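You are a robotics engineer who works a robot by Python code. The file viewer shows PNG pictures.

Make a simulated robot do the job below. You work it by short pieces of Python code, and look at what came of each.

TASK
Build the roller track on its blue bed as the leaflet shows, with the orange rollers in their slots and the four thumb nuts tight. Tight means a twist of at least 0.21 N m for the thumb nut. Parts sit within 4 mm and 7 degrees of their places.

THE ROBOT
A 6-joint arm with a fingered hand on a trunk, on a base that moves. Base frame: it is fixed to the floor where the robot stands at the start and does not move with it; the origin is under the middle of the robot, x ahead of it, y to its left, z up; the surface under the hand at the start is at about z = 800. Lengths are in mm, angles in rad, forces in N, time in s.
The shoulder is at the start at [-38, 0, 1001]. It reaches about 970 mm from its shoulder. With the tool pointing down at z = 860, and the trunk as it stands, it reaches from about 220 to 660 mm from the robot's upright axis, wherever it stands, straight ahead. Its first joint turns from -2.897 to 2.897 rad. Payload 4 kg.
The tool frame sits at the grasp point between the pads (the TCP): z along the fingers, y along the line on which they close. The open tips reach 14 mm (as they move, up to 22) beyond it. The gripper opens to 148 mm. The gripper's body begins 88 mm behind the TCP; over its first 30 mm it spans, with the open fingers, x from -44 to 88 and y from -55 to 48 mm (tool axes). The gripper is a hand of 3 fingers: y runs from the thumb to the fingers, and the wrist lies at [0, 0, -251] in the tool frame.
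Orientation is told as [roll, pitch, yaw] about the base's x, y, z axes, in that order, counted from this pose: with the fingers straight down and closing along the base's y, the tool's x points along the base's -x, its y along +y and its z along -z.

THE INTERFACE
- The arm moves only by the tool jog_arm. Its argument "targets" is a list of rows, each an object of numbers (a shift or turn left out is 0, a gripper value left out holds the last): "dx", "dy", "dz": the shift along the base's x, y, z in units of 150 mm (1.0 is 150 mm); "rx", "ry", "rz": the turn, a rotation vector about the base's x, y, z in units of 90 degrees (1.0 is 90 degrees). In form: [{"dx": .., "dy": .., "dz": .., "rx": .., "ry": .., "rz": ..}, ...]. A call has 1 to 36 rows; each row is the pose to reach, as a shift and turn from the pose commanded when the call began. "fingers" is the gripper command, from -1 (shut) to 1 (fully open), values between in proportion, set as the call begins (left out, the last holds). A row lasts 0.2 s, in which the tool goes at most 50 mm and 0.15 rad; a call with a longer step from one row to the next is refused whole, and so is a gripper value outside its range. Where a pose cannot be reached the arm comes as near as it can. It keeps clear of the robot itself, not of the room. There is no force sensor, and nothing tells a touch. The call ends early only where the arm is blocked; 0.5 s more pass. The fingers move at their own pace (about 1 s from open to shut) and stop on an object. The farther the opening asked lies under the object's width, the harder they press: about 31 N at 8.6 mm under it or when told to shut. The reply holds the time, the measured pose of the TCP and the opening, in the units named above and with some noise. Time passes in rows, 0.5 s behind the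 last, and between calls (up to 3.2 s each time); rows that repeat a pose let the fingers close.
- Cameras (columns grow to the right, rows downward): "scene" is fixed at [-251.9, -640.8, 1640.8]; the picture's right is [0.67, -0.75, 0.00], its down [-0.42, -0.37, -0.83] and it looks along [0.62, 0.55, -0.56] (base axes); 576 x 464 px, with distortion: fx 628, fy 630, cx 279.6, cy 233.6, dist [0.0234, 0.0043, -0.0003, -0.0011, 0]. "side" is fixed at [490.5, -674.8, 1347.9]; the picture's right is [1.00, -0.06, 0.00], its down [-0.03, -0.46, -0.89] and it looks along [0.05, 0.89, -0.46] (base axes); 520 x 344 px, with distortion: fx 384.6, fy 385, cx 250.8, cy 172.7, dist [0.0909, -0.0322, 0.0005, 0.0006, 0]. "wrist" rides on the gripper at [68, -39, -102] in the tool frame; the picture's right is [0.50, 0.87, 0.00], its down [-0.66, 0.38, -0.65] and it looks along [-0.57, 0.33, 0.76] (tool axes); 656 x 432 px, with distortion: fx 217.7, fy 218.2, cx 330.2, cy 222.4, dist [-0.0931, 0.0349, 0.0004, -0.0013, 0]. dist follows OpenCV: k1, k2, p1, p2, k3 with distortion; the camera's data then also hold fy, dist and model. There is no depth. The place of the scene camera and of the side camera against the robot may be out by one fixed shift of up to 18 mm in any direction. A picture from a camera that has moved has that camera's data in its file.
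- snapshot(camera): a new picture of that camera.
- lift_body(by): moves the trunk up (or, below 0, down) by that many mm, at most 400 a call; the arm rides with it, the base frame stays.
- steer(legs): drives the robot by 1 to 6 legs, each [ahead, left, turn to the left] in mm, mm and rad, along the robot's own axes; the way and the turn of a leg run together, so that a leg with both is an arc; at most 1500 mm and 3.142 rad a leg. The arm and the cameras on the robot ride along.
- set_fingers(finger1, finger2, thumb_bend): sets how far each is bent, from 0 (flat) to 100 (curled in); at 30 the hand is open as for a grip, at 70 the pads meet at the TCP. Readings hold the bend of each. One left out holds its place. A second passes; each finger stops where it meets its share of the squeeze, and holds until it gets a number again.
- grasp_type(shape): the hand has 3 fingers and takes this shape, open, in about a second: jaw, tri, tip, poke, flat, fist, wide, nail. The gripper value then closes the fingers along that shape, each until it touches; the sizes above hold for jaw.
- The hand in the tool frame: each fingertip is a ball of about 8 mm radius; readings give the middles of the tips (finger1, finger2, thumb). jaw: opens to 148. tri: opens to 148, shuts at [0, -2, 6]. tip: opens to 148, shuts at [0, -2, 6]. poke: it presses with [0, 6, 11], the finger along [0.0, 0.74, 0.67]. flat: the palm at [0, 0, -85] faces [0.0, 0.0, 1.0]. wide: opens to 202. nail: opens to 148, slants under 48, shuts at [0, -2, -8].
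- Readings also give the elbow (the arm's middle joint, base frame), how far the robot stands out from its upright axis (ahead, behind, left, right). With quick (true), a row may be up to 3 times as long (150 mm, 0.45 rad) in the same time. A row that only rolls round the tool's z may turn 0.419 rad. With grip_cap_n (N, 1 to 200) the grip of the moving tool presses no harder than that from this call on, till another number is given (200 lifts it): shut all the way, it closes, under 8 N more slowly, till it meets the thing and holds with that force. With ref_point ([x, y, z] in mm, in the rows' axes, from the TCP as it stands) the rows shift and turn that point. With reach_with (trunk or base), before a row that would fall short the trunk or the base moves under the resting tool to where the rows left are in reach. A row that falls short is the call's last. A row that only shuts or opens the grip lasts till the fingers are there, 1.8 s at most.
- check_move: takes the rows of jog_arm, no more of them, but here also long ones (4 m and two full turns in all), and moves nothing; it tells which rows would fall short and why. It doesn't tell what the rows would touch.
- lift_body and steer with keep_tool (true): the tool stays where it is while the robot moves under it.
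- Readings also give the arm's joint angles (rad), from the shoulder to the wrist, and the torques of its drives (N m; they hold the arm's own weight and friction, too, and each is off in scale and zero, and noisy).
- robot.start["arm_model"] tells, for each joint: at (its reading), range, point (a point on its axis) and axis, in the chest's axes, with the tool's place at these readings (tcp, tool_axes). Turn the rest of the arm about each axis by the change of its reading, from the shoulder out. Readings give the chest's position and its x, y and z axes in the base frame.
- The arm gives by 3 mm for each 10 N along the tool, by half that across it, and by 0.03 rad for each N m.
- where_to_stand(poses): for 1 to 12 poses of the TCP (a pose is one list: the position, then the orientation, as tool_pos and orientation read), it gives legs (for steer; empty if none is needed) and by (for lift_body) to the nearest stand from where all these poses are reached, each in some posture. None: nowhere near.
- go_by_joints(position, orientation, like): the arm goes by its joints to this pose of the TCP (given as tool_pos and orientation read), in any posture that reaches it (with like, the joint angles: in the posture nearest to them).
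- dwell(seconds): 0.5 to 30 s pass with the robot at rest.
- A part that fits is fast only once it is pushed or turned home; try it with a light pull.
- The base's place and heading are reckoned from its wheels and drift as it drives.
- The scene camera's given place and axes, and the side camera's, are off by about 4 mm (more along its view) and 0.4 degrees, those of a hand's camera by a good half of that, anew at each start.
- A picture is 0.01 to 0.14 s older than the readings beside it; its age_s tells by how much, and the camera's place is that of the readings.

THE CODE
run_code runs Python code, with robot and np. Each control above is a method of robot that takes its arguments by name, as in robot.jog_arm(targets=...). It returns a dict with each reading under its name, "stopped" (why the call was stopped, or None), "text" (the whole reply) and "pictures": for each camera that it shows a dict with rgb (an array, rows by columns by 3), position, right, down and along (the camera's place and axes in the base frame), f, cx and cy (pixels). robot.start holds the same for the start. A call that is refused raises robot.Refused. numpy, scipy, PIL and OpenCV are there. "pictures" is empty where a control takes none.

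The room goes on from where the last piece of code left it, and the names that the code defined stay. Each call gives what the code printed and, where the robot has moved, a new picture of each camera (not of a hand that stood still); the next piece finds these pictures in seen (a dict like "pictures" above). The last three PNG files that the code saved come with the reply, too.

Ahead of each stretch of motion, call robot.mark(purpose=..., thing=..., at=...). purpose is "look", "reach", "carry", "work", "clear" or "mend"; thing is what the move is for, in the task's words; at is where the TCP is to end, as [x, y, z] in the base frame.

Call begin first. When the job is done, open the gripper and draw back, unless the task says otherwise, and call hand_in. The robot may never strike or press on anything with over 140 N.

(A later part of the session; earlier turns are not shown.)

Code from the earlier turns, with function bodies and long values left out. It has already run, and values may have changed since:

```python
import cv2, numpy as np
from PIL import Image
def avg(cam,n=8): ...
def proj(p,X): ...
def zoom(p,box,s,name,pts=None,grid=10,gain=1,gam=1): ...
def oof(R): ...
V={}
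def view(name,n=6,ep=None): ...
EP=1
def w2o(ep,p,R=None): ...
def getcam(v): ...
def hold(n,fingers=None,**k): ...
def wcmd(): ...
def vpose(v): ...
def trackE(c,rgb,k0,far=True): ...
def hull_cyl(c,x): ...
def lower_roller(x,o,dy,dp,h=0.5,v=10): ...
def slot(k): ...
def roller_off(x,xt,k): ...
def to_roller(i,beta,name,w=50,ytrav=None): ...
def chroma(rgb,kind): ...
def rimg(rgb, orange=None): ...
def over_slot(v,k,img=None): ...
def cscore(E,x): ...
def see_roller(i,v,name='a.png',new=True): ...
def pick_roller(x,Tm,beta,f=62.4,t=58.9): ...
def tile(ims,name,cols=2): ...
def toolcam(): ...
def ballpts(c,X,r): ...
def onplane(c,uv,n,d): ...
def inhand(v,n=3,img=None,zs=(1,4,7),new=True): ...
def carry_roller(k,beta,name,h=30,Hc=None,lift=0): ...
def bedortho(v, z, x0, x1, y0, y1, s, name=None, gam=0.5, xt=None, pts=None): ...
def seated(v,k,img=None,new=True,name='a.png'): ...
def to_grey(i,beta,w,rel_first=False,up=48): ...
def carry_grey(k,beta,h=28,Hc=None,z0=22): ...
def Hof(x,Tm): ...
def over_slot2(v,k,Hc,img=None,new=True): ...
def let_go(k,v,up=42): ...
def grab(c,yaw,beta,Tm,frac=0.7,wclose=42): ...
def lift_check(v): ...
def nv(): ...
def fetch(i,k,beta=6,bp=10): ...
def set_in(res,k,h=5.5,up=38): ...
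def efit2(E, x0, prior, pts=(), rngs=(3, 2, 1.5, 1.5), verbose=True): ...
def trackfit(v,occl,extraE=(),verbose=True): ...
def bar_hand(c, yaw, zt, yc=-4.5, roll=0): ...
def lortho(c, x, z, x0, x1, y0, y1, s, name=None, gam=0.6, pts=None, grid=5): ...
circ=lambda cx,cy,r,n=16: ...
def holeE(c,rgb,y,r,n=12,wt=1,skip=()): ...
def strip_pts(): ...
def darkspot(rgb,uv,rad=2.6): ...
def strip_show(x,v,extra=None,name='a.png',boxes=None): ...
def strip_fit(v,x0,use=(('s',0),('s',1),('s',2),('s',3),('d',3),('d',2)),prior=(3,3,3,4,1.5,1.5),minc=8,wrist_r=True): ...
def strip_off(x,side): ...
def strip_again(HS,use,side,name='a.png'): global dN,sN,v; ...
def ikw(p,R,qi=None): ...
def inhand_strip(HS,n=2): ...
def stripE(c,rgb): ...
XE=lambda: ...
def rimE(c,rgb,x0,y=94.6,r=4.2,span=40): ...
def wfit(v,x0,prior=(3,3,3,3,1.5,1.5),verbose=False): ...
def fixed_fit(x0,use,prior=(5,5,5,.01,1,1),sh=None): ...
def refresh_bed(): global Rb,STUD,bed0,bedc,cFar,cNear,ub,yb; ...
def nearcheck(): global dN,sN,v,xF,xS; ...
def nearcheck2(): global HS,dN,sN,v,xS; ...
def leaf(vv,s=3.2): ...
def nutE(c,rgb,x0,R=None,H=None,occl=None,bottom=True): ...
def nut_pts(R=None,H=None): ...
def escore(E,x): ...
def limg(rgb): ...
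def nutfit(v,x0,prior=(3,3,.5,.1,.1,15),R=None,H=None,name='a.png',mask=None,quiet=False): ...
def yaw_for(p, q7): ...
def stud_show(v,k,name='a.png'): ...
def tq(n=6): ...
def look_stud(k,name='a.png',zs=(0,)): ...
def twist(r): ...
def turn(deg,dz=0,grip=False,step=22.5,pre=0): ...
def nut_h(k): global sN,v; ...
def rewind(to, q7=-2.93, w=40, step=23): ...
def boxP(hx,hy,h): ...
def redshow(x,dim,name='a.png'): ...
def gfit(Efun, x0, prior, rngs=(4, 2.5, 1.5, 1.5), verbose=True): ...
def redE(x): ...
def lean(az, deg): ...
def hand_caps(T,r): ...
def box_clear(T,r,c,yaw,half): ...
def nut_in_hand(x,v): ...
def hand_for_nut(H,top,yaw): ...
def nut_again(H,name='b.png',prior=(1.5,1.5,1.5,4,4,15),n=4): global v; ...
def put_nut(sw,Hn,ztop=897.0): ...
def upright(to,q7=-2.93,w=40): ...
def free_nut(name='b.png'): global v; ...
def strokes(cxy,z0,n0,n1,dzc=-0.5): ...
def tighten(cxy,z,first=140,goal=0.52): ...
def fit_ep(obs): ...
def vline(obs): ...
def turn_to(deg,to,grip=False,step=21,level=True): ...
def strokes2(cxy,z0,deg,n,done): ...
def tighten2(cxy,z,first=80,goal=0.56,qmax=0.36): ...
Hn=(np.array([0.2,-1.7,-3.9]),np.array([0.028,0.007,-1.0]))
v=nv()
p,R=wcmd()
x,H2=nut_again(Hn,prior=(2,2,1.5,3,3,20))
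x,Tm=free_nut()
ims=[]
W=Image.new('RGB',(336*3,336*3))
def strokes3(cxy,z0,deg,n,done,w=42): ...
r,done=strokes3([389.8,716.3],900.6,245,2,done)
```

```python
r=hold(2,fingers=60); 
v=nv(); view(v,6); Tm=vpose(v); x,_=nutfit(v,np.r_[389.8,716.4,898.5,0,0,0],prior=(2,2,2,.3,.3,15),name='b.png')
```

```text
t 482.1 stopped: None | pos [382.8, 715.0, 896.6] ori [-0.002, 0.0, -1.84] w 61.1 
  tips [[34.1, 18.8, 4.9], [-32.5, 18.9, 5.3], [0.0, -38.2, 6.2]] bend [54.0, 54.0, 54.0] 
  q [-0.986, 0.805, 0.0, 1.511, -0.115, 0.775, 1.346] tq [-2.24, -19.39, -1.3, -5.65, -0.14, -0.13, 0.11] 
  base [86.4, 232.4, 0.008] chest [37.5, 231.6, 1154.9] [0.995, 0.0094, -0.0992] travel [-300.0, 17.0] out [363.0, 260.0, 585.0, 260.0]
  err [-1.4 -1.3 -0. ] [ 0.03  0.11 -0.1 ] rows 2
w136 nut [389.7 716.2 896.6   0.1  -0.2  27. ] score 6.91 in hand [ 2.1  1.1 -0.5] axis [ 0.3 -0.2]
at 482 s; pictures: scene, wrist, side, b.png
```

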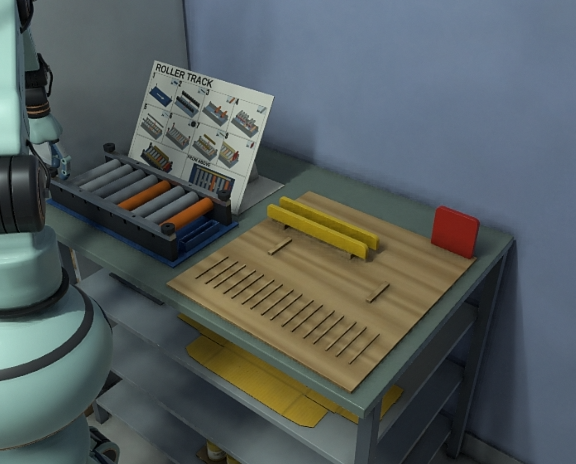

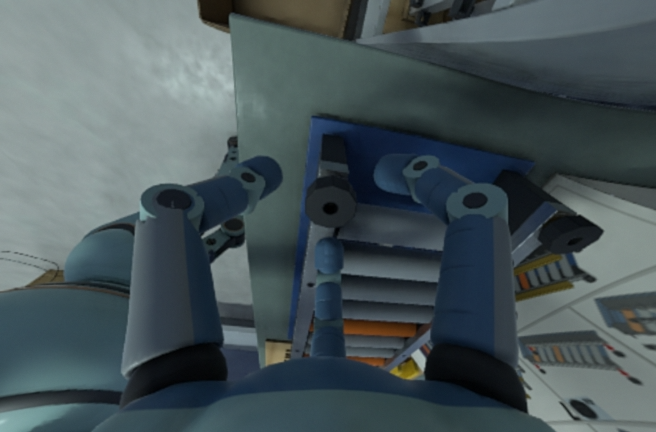

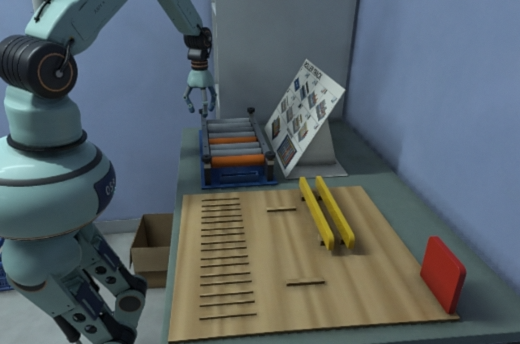

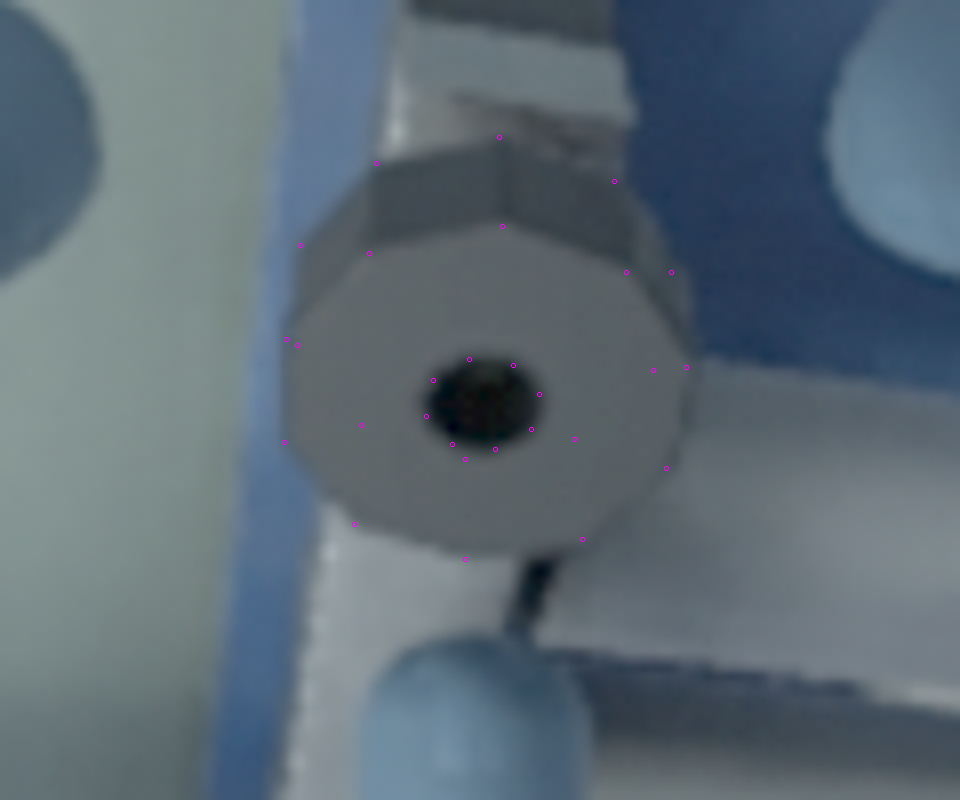

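```python
r=rewind([390.3,716.8,897.3],w=44); print(r['fingertips']); x,Tm=free_nut()
def bore_sheet(ks):
    ims=[]
    for k in ks:
        c=getcam(k); T=vpose(k); u=np.round(proj(c,T[0]+T[1]@[1.2,-.7,0])).astype(int)
        ims.append(zoom(V[k],(u[0]-14,u[1]-14,u[0]+14,u[1]+14),12,'a.png',gam=.5,grid=0))
    W=Image.new('RGB',(336*3,336*((len(ks)+2)//3)))
    for i,im in enumerate(ims): W.paste(im,(336*(i%3),336*(i//3)))
    W.save('a.png')
bore_sheet(['w120','w121','w122','w123','w135',v])
```

```text
err [-1.7 -0.8 -0.2] [-0.05  0.12 -0.05] rows 12
   q7 -2.93 [-2.13, -19.54, -1.22, -5.53, -0.12, -0.2, 0.17] w 44.2
[[25.6, 15.0, 6.4], [-25.8, 14.8, 6.4], [-0.3, -30.0, 6.4]]
w137 nut [388.6 716.8 897.5   0.3   0.1  -9.3] score 8.30 in hand [ 0.4 -0.3 -0.9] axis [0.2 0. ]
at 486 s; pictures: scene, wrist, side, b.png, a.png
```

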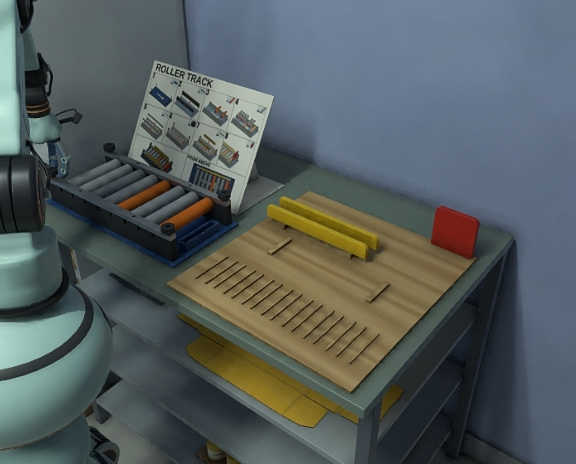

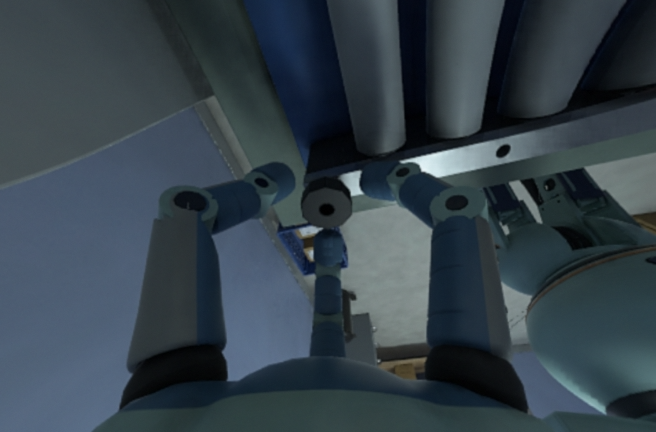

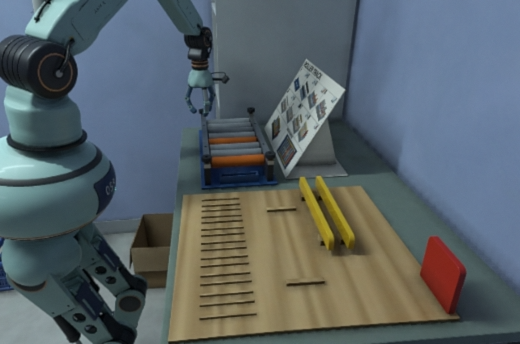

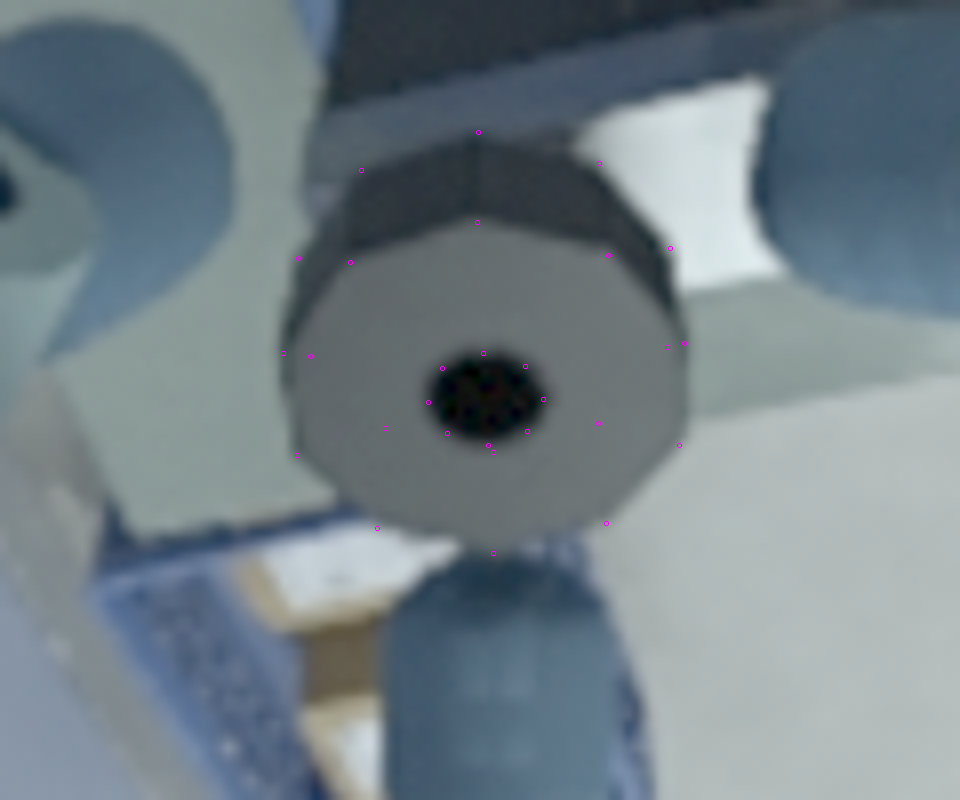

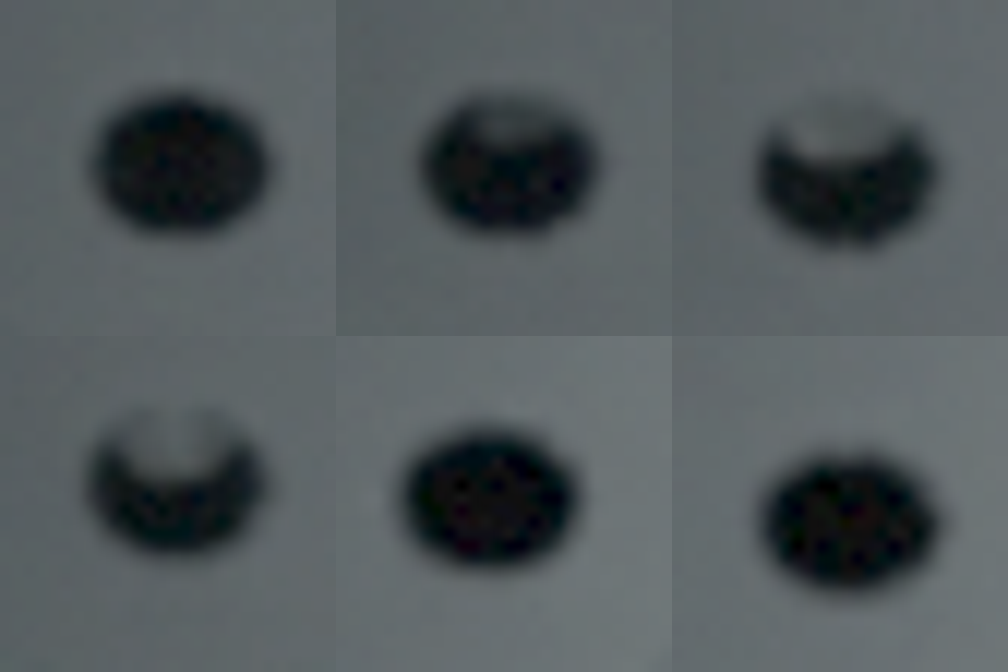

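```python
r=turn(245,dz=-.85,grip=True,pre=.3); done+=245
r=rewind([390.0,716.8,896.8],w=44); print(r['fingertips']); x,Tm=free_nut(); bore_sheet(['w120','w121','w122','w123','w137',v])
```

```text
err [-2.1 -1.8 -0.8] [-0.17  0.05 -0.1 ] rows 12
   q7 1.35 tq [-2.9, -22.79, -1.28, -6.87, -0.3, -0.13, 0.17] z 895.7 cmd 896.1 tips [[16.2, 10.2, 4.3], [-16.2, 10.3, 5.0], [0.2, -19.3, 5.0]] twist 0.1
  err [-1.2 -0.6  1.2] [-0.29  0.02  0.07] rows 12
   q7 -2.93 [-2.42, -19.26, -1.23, -5.79, -0.27, -0.07, 0.17] w 46.1
[[25.7, 15.0, 5.3], [-25.9, 14.8, 4.9], [0.1, -29.8, 5.1]]
w138 nut [389.3 715.1 898.    0.3   0.1  -2.3] score 8.36 in hand [ 0.1 -0.6  0.2] axis [0.3 0.1]
at 494 s; pictures: scene, wrist, side, b.png, a.png
```

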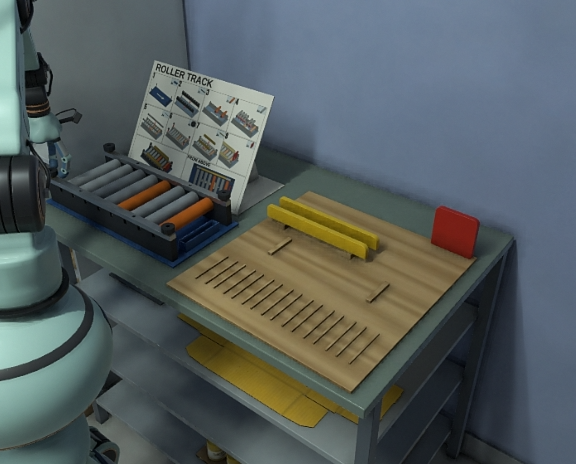

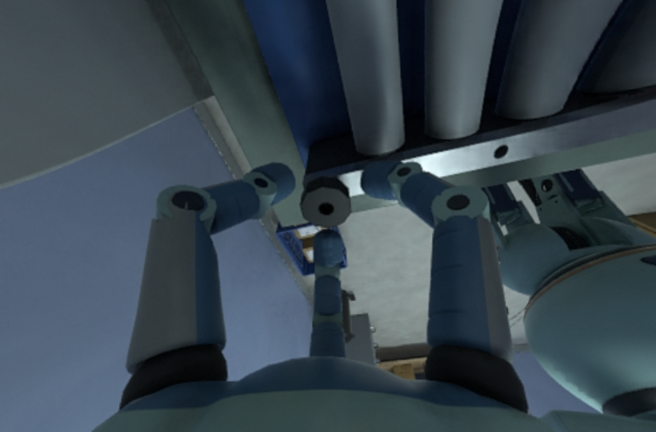

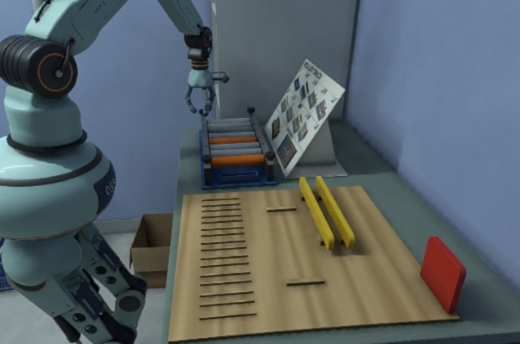

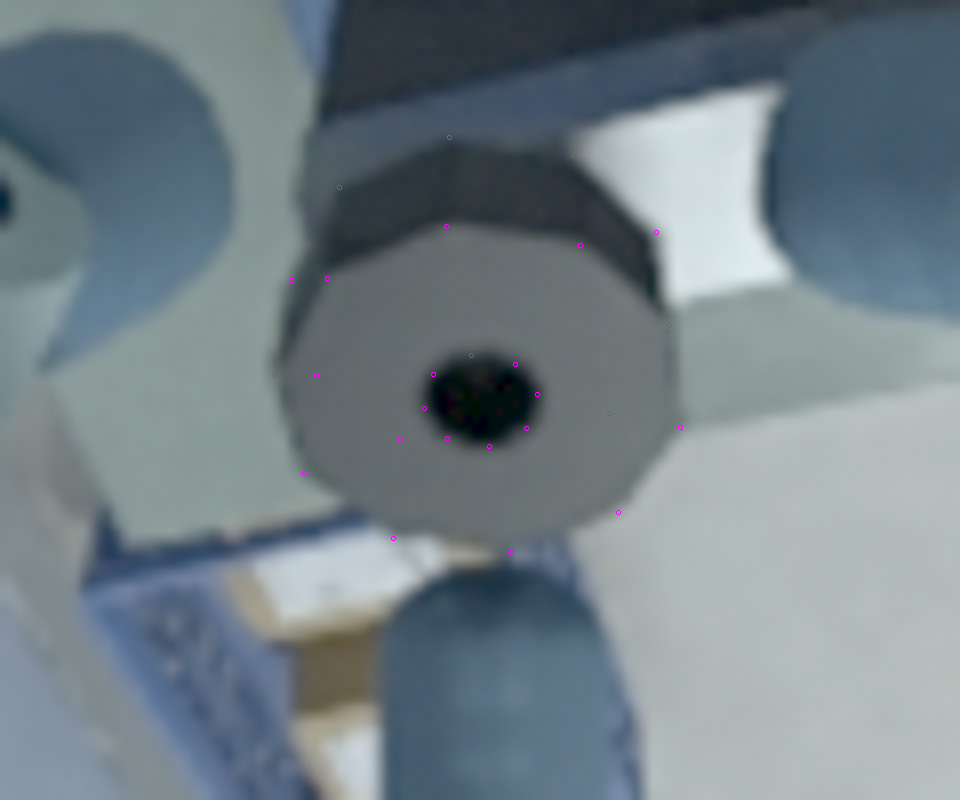

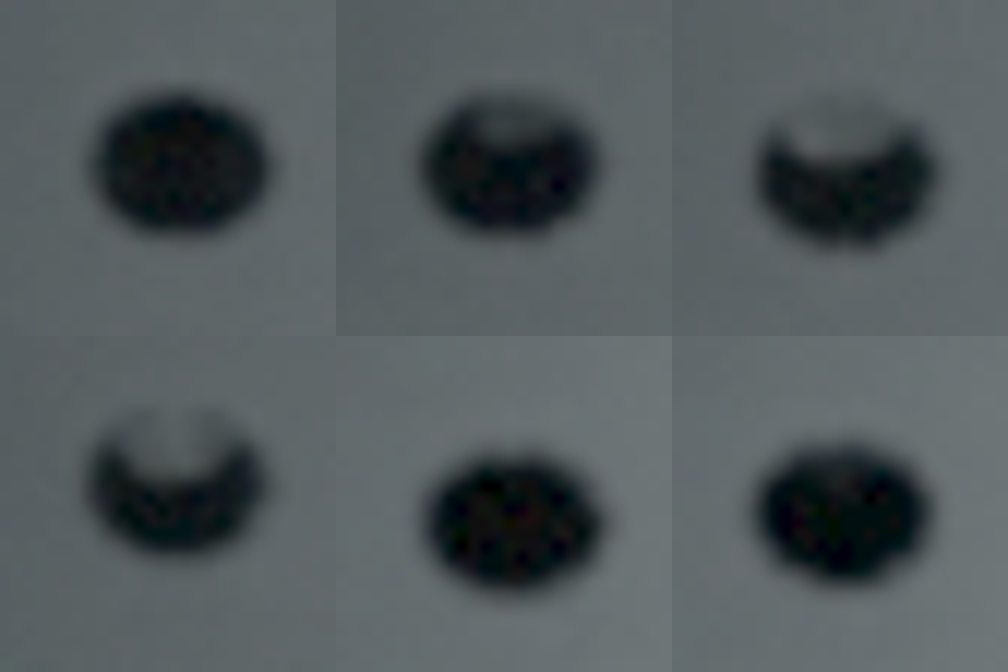

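```python
r=turn(245,dz=-.85,grip=True,pre=.3); done+=245
if r['joint torques'][6]<0.3:
    r=rewind([390.0,716.8,896.0],w=44); print(r['fingertips']); x,Tm=free_nut(); bore_sheet(['w121','w122','w123','w137','w138',v])
```

```text
err [-1.  -0.4  0.9] [ 0.01 -0.18 -0.38] rows 12
   q7 1.35 tq [-2.23, -20.28, -1.28, -5.54, 0.14, 0.38, 0.13] z 895.5 cmd 895.6 tips [[15.8, 9.9, 5.5], [-16.2, 10.7, 4.4], [0.4, -19.9, 3.8]] twist 0.0
  err [-0.2 -0.9 -0.6] [ 0.04 -0.04  0.19] rows 12
   q7 -2.94 [-2.24, -19.48, -1.32, -5.72, -0.23, -0.19, 0.17] w 44.2
[[26.4, 15.3, 6.6], [-25.3, 14.8, 6.3], [0.1, -30.2, 6.2]]
w139 nut [391.8 715.5 895.9   0.3   0.1   4.8] score 7.52 in hand [ 0.  -1.1 -0.1] axis [ 0.3 -0.1]
at 502 s; pictures: scene, wrist, side, b.png, a.png
```

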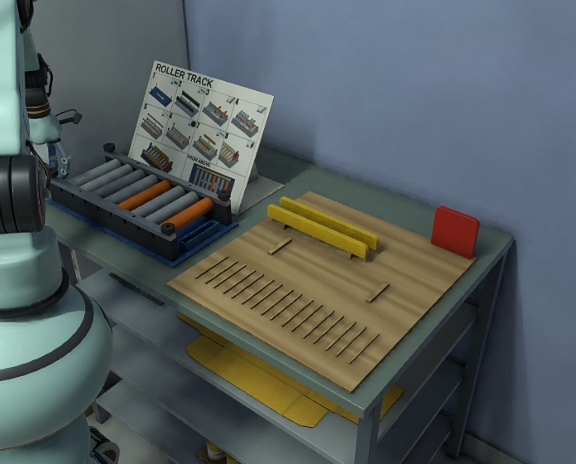

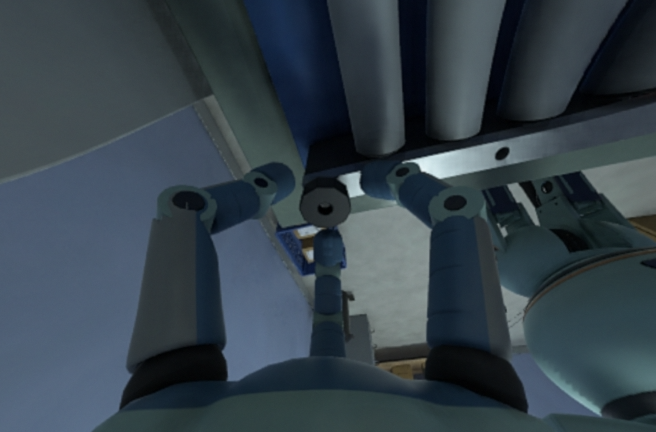

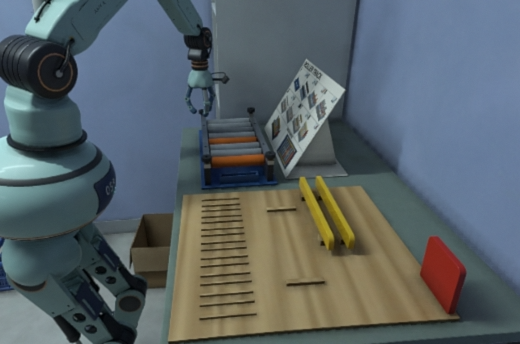

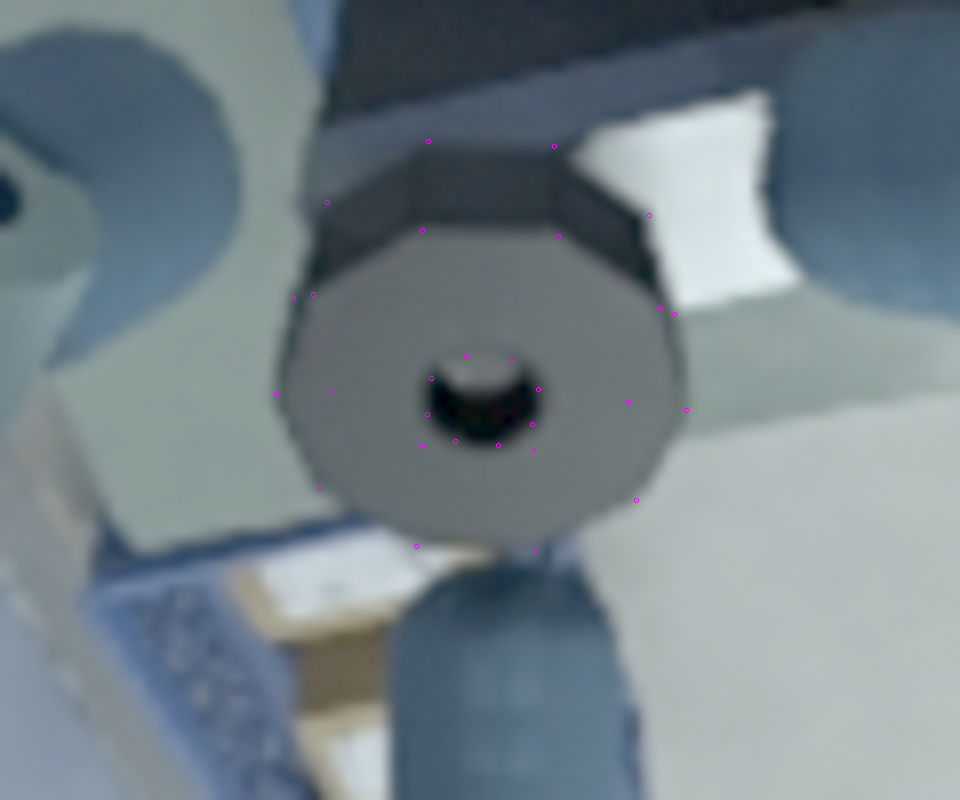

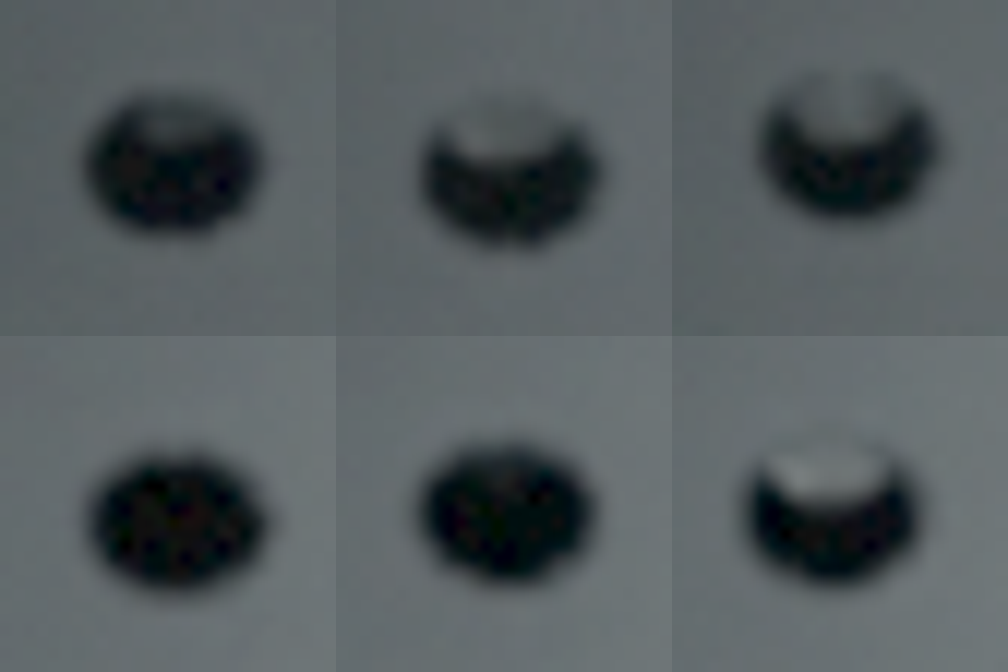

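```python
def tighten3(first,goal=0.56,qmax=1.38):
    done=first; r=turn(first,dz=-first/300,grip=True)
    while True:
        t=r['joint torques'][6]; tw=twist(r)
        if t>=goal: print('tight after',done); return r,True
        if t>0.3: a=float(np.clip((0.68-t)/0.0125,10,30))
        elif tw<-6: a=35
        else: a=50
        room=np.degrees(qmax-r['joint angles'][6])
        if room<12: print('stroke end',done); return r,False
        a=min(a,room); r=turn(a,dz=-a/400); done+=a
r,ok=tighten3(115)
```

```text
err [-2.3 -0.5 -1.5] [ 0.02 -0.05 -0.38] rows 7
   q7 -0.93 tq [-0.22, -20.67, -1.23, -5.96, -0.71, 0.07, 0.18] z 894.6 cmd 895.6 tips [[16.3, 7.8, 4.9], [-16.0, 10.7, 4.6], [-0.5, -20.4, 3.4]] twist -3.1
  err [-0.6  0.1 -1.4] [ 0.18 -0.15 -0.34] rows 3
   q7 -0.05 tq [0.93, -21.1, -1.22, -5.39, -1.08, 0.31, 0.2] z 894.2 cmd 895.5 tips [[16.2, 9.5, 5.2], [-16.0, 10.7, 4.6], [-0.9, -18.6, 3.7]] twist -2.1
  err [-1.8  0.7 -1.3] [ 0.13 -0.26 -0.24] rows 3
   q7 0.82 tq [0.53, -20.48, -1.26, -4.41, -0.99, 0.77, 0.21] z 895.1 cmd 895.4 tips [[15.3, 10.3, 5.2], [-16.5, 10.5, 4.7], [-0.9, -18.6, 3.7]] twist -0.5
  err [ 0.   0.9 -1.2] [-0.07 -0.22 -0.59] rows 2
   q7 1.39 tq [-1.29, -19.44, -1.37, -3.98, -0.12, 1.21, 0.21] z 895.2 cmd 895.3 tips [[15.3, 10.3, 5.2], [-17.4, 10.9, 5.6], [-0.9, -18.6, 3.7]] twist -0.3
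stroke end 247.0856365273261
at 507 s; pictures: scene, wrist, side
```

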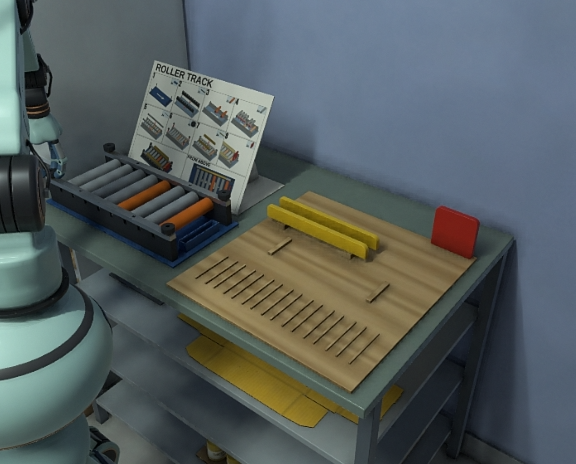

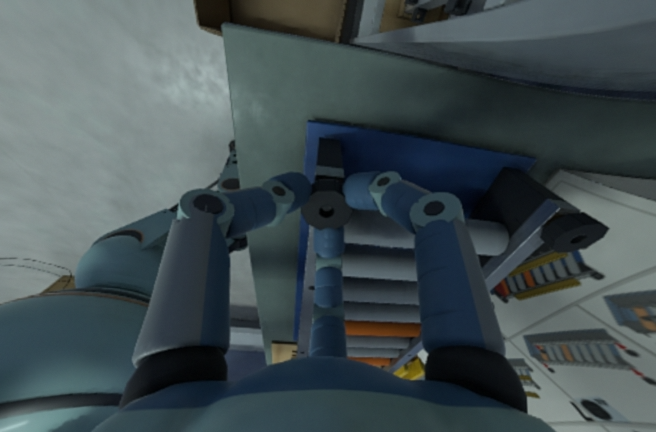

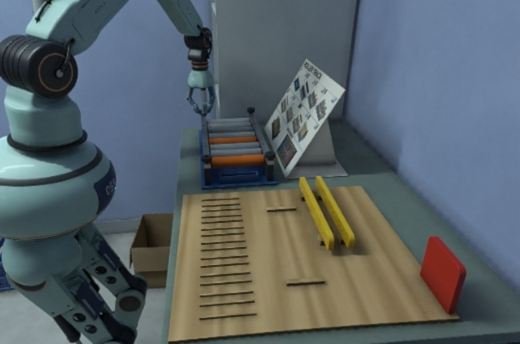

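```python
r=rewind([390.2,716.6,895.6],q7=-2.7,w=44); x,Tm=free_nut(); bore_sheet(['w122','w123','w139',v])
r,ok=tighten3(60)
```

```text
err [-1.8 -1.2  0.9] [-0.2   0.07  0.27] rows 12
   q7 -2.72 [-2.07, -18.96, -1.24, -5.74, -0.08, -0.17, 0.16] w 44.1
w140 nut [390.9 715.5 896.3   0.2   0.3  12.1] score 7.24 in hand [-0.3 -0.6  0.1] axis [ 0.4 -0. ]
  err [-2.3 -2.1 -0.9] [-0.14  0.12  0.17] rows 4
   q7 -1.67 tq [-2.84, -22.41, -1.27, -7.1, 0.16, -0.33, 0.22] z 894.1 cmd 895.4 tips [[17.2, 5.1, 4.9], [-16.1, 11.7, 5.1], [-0.6, -18.2, 3.7]] twist -6.9
  err [-2.3 -0.9 -1.4] [0.12 0.35 0.28] rows 2
   q7 -1.07 tq [-2.55, -24.02, -1.19, -7.83, 0.14, -0.41, 0.47] z 894.4 cmd 895.3 tips [[17.2, 5.1, 4.9], [-15.3, 12.4, 5.2], [-0.6, -18.2, 3.7]] twist -7.8
  err [-2.5 -1.  -1.5] [0.12 0.21 0.69] rows 1
   q7 -0.78 tq [-1.9, -22.93, -1.29, -7.88, 0.24, -0.56, 0.66] z 894.9 cmd 895.3 tips [[18.3, 5.1, 4.5], [-15.0, 14.1, 4.9], [-0.6, -18.2, 3.7]] twist -9.5
tight after 111.80000000000001
at 515 s; pictures: scene, wrist, side, b.png, a.png
```

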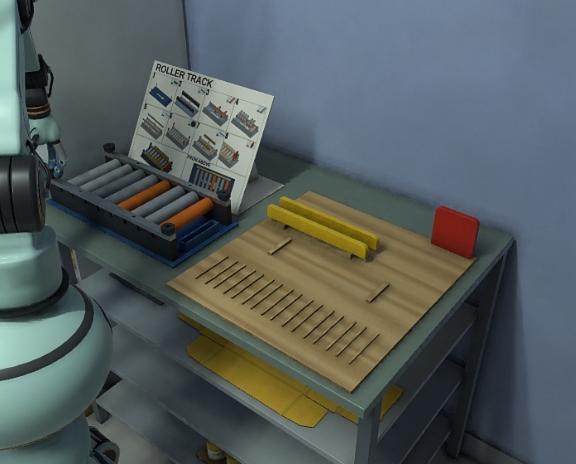

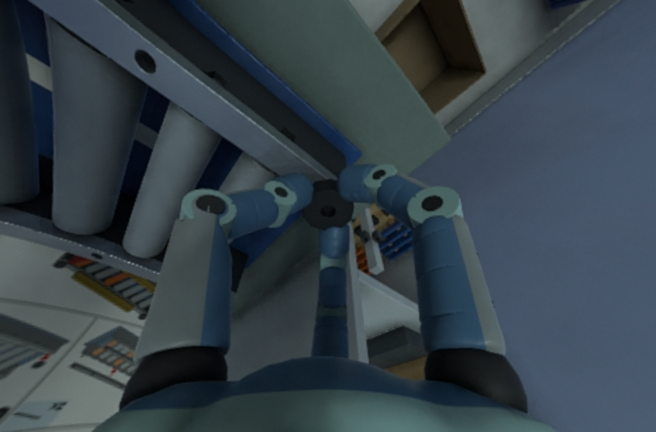

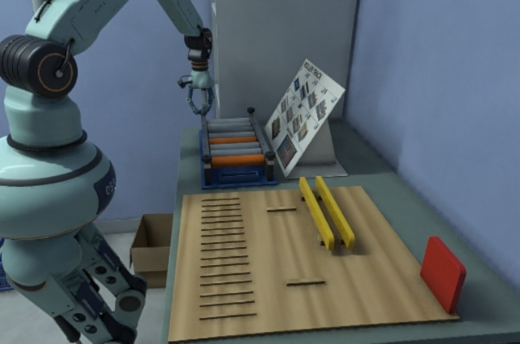

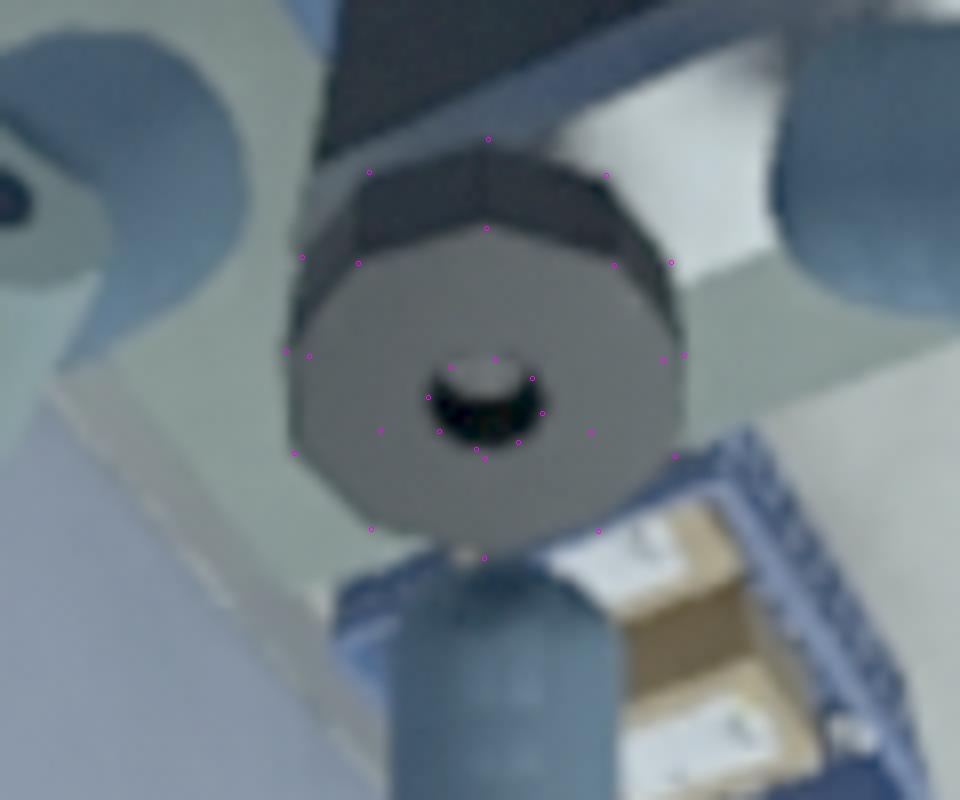

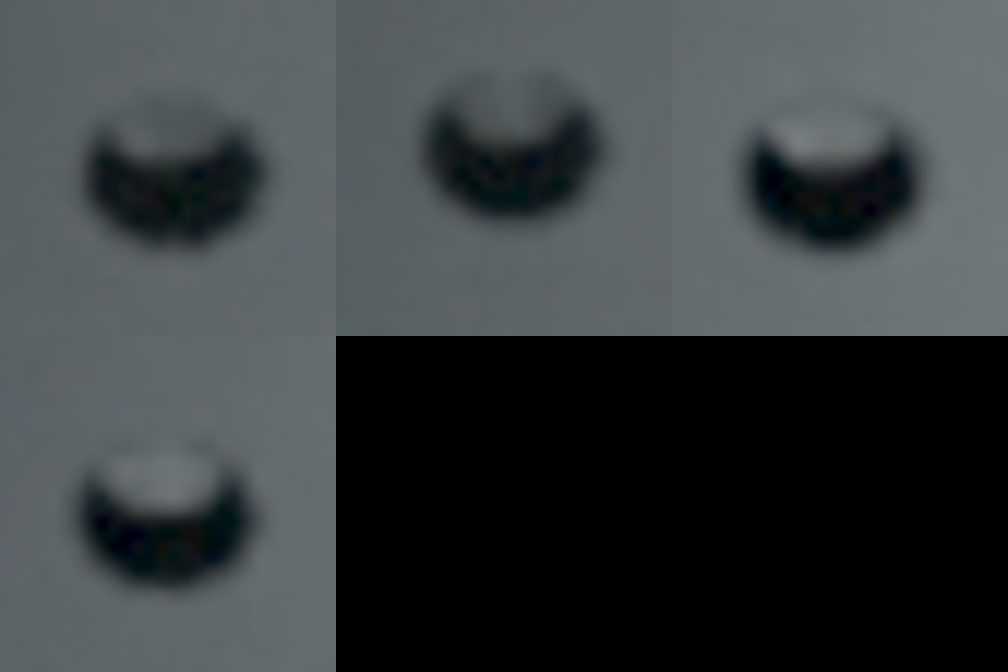

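```python
sN=avg('scene',10); dN=avg('side',10)
zoom(sN,(255,185,395,275),8,'a.png',grid=10,gam=.8)
zoom(dN,(285,165,370,265),10,'b.png',grid=10,gam=.8)
# which stored wrist views see the guides' pins best
for k in V:
    c=getcam(k); out=[]
    for P in([694,20,820],[686,205,820],[738,20,820],[731,205,820]):
        P=np.array(P,float); d=P-c['position']; z=d@c['along']; u=proj(c,P)
        if z>0.35*np.linalg.norm(d) and 0<u[0]<656 and 0<u[1]<350 and np.linalg.norm(d)<380: out.append((int(np.linalg.norm(d)),int(np.degrees(np.arcsin(-d[2]/np.linalg.norm(d)))),u.astype(int).tolist()))
    if out: print(k,np.round(c['position']),out)
```

```text
w2 [ 705. -106. 1007.] [(225, 55, [270, 186]), (363, 30, [229, 280]), (227, 55, [227, 165]), (363, 30, [198, 270])]
w3 [ 705. -104.  951.] [(180, 46, [254, 221]), (336, 22, [212, 315]), (183, 45, [198, 196]), (336, 22, [176, 305])]
w4 [ 704. -104.  951.] [(180, 46, [254, 220]), (336, 22, [212, 315]), (183, 45, [198, 196]), (336, 22, [176, 305])]
w5 [ 703. -103. 1057.] [(267, 62, [278, 160]), (269, 61, [241, 141])]
w6 [ 699. -107. 1022.] [(238, 57, [276, 179]), (371, 32, [243, 274]), (241, 56, [235, 162]), (372, 32, [214, 266])]
w7 [ 695. -109. 1003.] [(224, 54, [273, 191]), (363, 30, [246, 287]), (228, 53, [229, 175]), (365, 30, [215, 279])]
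w8 [ 699. -159.  965.] [(230, 39, [259, 253]), (233, 38, [214, 240])]
w9 [ 715. -109.  949.] [(183, 44, [266, 230]), (340, 22, [221, 318]), (183, 44, [212, 207]), (339, 22, [186, 309])]
w10 [ 716. -109.  949.] [(183, 44, [266, 230]), (340, 22, [221, 318]), (183, 44, [212, 207]), (339, 22, [186, 309])]
w11 [ 715. -106. 1055.] [(267, 61, [286, 167]), (267, 61, [250, 148])]
w17 [ 722.   19. 1026.] [(207, 82, [296, 17]), (206, 85, [346, 57])]
w18 [722.  31. 951.] [(134, 76, [264, 29]), (132, 81, [342, 86])]
w19 [724.  31. 973.] [(156, 78, [270, 28]), (154, 83, [337, 77])]
w22 [ 719.   28. 1052.] [(233, 83, [297, 38]), (233, 84, [342, 67])]
w27 [392. 133. 975.] [(357, 25, [144, 257]), (339, 27, [274, 315]), (379, 24, [263, 326])]
w28 [393. 130. 936.] [(341, 19, [120, 282]), (324, 21, [267, 343])]
w29 [393. 129. 980.] [(357, 26, [150, 255]), (342, 27, [278, 313])]
w30 [438. 336. 996.] [(331, 32, [141, 205]), (366, 28, [139, 228])]
w31 [436. 335. 967.] [(318, 27, [118, 219]), (354, 24, [118, 242])]
w32 [404. -77. 977.] [(344, 27, [291, 320])]
w34 [402. -79. 976.] [(345, 26, [292, 321])]
w35 [398. -77. 979.] [(349, 27, [288, 319])]
w37 [401. -88. 930.] [(331, 19, [283, 348])]
w38 [401. -87. 975.] [(348, 26, [290, 316])]
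w43 [392. 175. 970.] [(371, 23, [86, 247]), (331, 26, [239, 302]), (372, 23, [230, 315])]
w44 [389. 178. 929.] [(360, 17, [36, 275]), (317, 19, [222, 330]), (360, 17, [214, 341])]
w45 [389. 177. 953.] [(367, 21, [69, 256]), (326, 23, [231, 313]), (368, 21, [223, 325])]
w46 [430. 384. 985.] [(353, 27, [101, 173])]
w47 [429. 386. 962.] [(344, 24, [79, 182]), (379, 21, [84, 208])]
w48 [ 429.  384. 1003.] [(362, 30, [120, 169])]
w49 [395.  76. 970.] [(339, 26, [176, 280]), (351, 25, [305, 328]), (378, 23, [172, 295])]
w50 [395.  75. 955.] [(333, 23, [171, 289]), (346, 22, [304, 338]), (373, 21, [167, 304])]
w51 [430. 419. 991.] [(375, 27, [1, 167])]
w53 [399.  21. 971.] [(331, 27, [220, 293]), (373, 23, [338, 337]), (371, 24, [213, 307])]
w54 [399.  22. 955.] [(324, 24, [210, 305]), (366, 21, [335, 348]), (365, 21, [203, 318])]
w57 [400. -31. 970.] [(333, 26, [255, 309]), (372, 23, [246, 321])]
w58 [401. -30. 955.] [(326, 24, [249, 319]), (366, 21, [240, 330])]
w61 [ 406. -134.  969.] [(359, 24, [320, 333])]
w62 [ 408. -133.  956.] [(351, 22, [318, 341])]
w69 [583. 105. 965.] [(201, 45, [382, 228]), (228, 39, [415, 245])]
w70 [582. 103. 930.] [(177, 38, [394, 255]), (208, 31, [431, 272])]
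w71 [584. 103. 964.] [(198, 46, [384, 226]), (225, 39, [418, 243])]
w77 [ 555.  221. 1029.] [(321, 40, [318, 251]), (247, 57, [408, 146]), (343, 37, [342, 260]), (273, 49, [434, 167])]
w78 [770.  87. 956.] [(169, 53, [130, 76]), (155, 61, [215, 121])]
w79 [769.  88. 927.] [(147, 46, [88, 89]), (130, 55, [197, 142])]
w80 [770.  88. 927.] [(147, 46, [79, 85]), (130, 54, [193, 141])]
w81 [771.  90. 940.] [(158, 49, [105, 86]), (142, 57, [202, 134])]
w82 [771.  90. 940.] [(158, 49, [105, 86]), (142, 57, [202, 134])]
w88 [ 674. -244.  960.] [(299, 27, [440, 288]), (305, 27, [406, 300])]
w89 [ 677. -243.  930.] [(285, 22, [453, 311]), (291, 22, [415, 322])]
w98 [423. 383. 995.] [(362, 28, [555, 231])]
w102 [ 550.  244. 1028.] [(251, 55, [164, 57]), (278, 48, [136, 88])]
w103 [548. 243. 988.] [(220, 49, [139, 69]), (251, 41, [110, 104])]
w109 [ 650. -153.  964.] [(229, 38, [485, 212]), (242, 36, [449, 244])]
w110 [ 650. -155.  931.] [(211, 31, [510, 239]), (378, 17, [646, 290]), (225, 29, [466, 271])]
at 515 s; pictures: a.png, b.png
```

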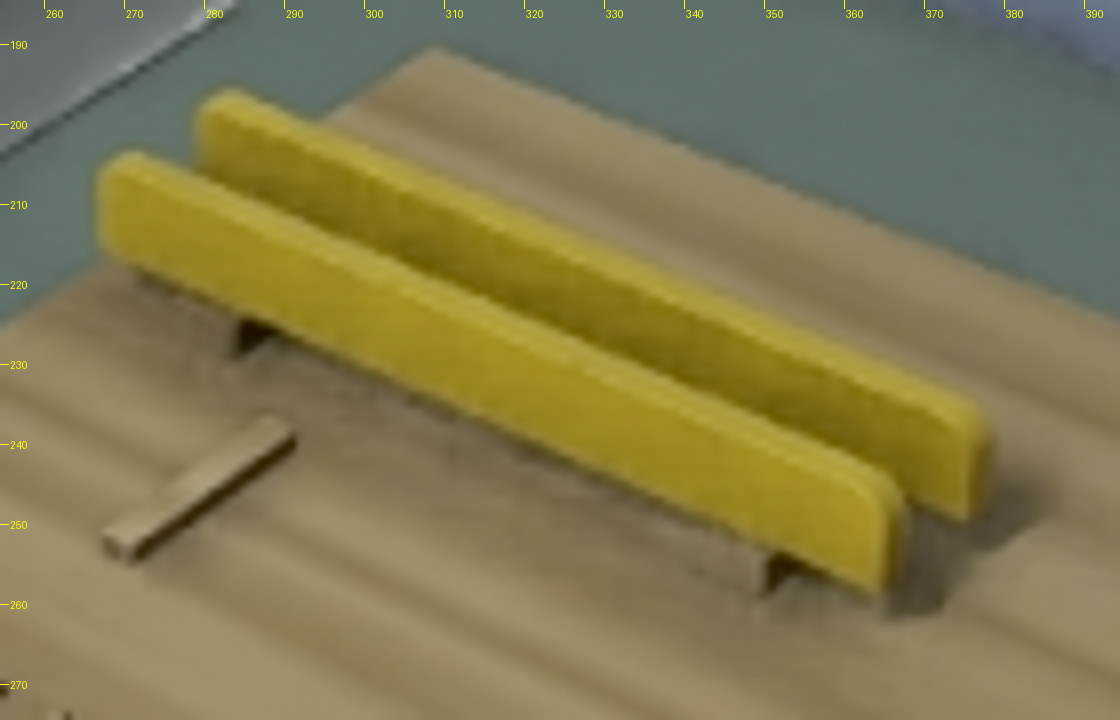

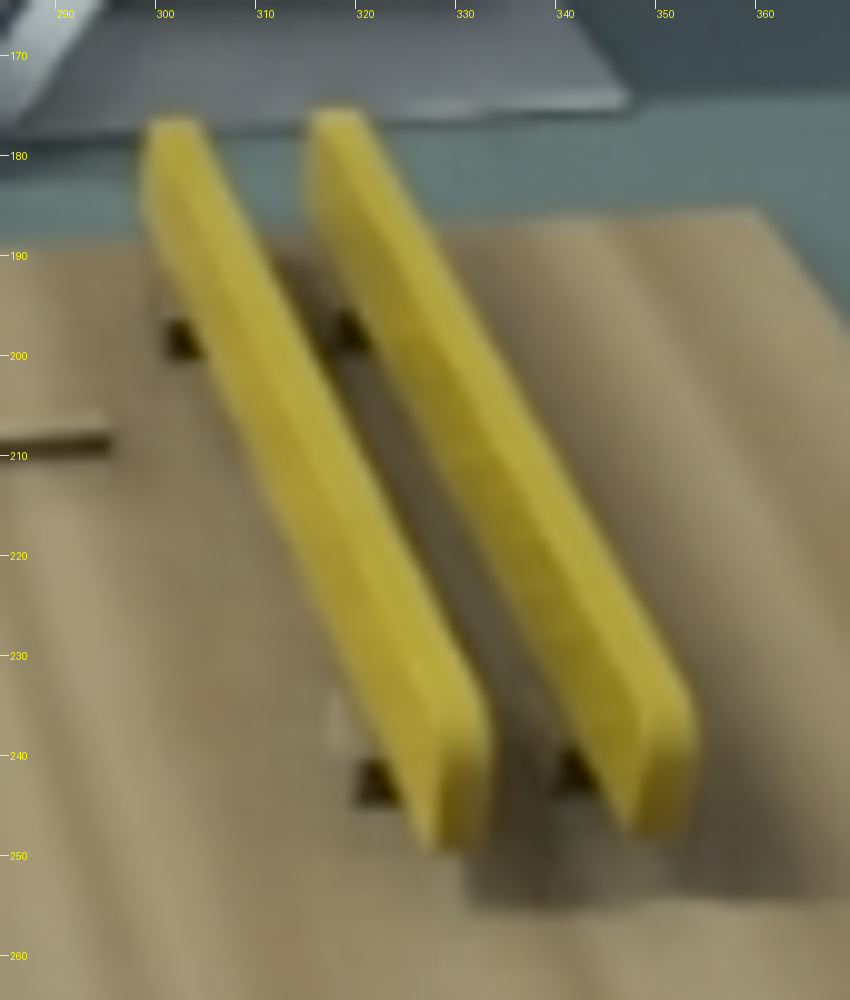

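```python
def crop_on(k,P,r=70,s=4,gam=.6):
    c=getcam(k); u=np.round(proj(c,np.array(P,float))).astype(int)
    return zoom(V[k],(u[0]-r,u[1]-r,u[0]+r,u[1]+r),s,'t0.png',gam=gam,grid=20)
def grid(ims,n,name):
    w,h=ims[0].size; W=Image.new('RGB',(w*n,h*((len(ims)+n-1)//n)))
    for i,im in enumerate(ims): W.paste(im,(w*(i%n),h*(i//n)))
    W.save(name)
grid([crop_on('w4',[715,10,825]),crop_on('w70',[690,200,830]),crop_on('w79',[735,20,830]),crop_on('w110',[715,10,825])],2,'a.png')
zoom(V['w70'],(200,0,656,432),2.2,'b.png',gam=.7,grid=40)
zoom(V['w103'],(0,0,330,260),3,'c.png',gam=.7,grid=40)
```

```text
at 515 s; pictures: a.png, b.png, c.png
```

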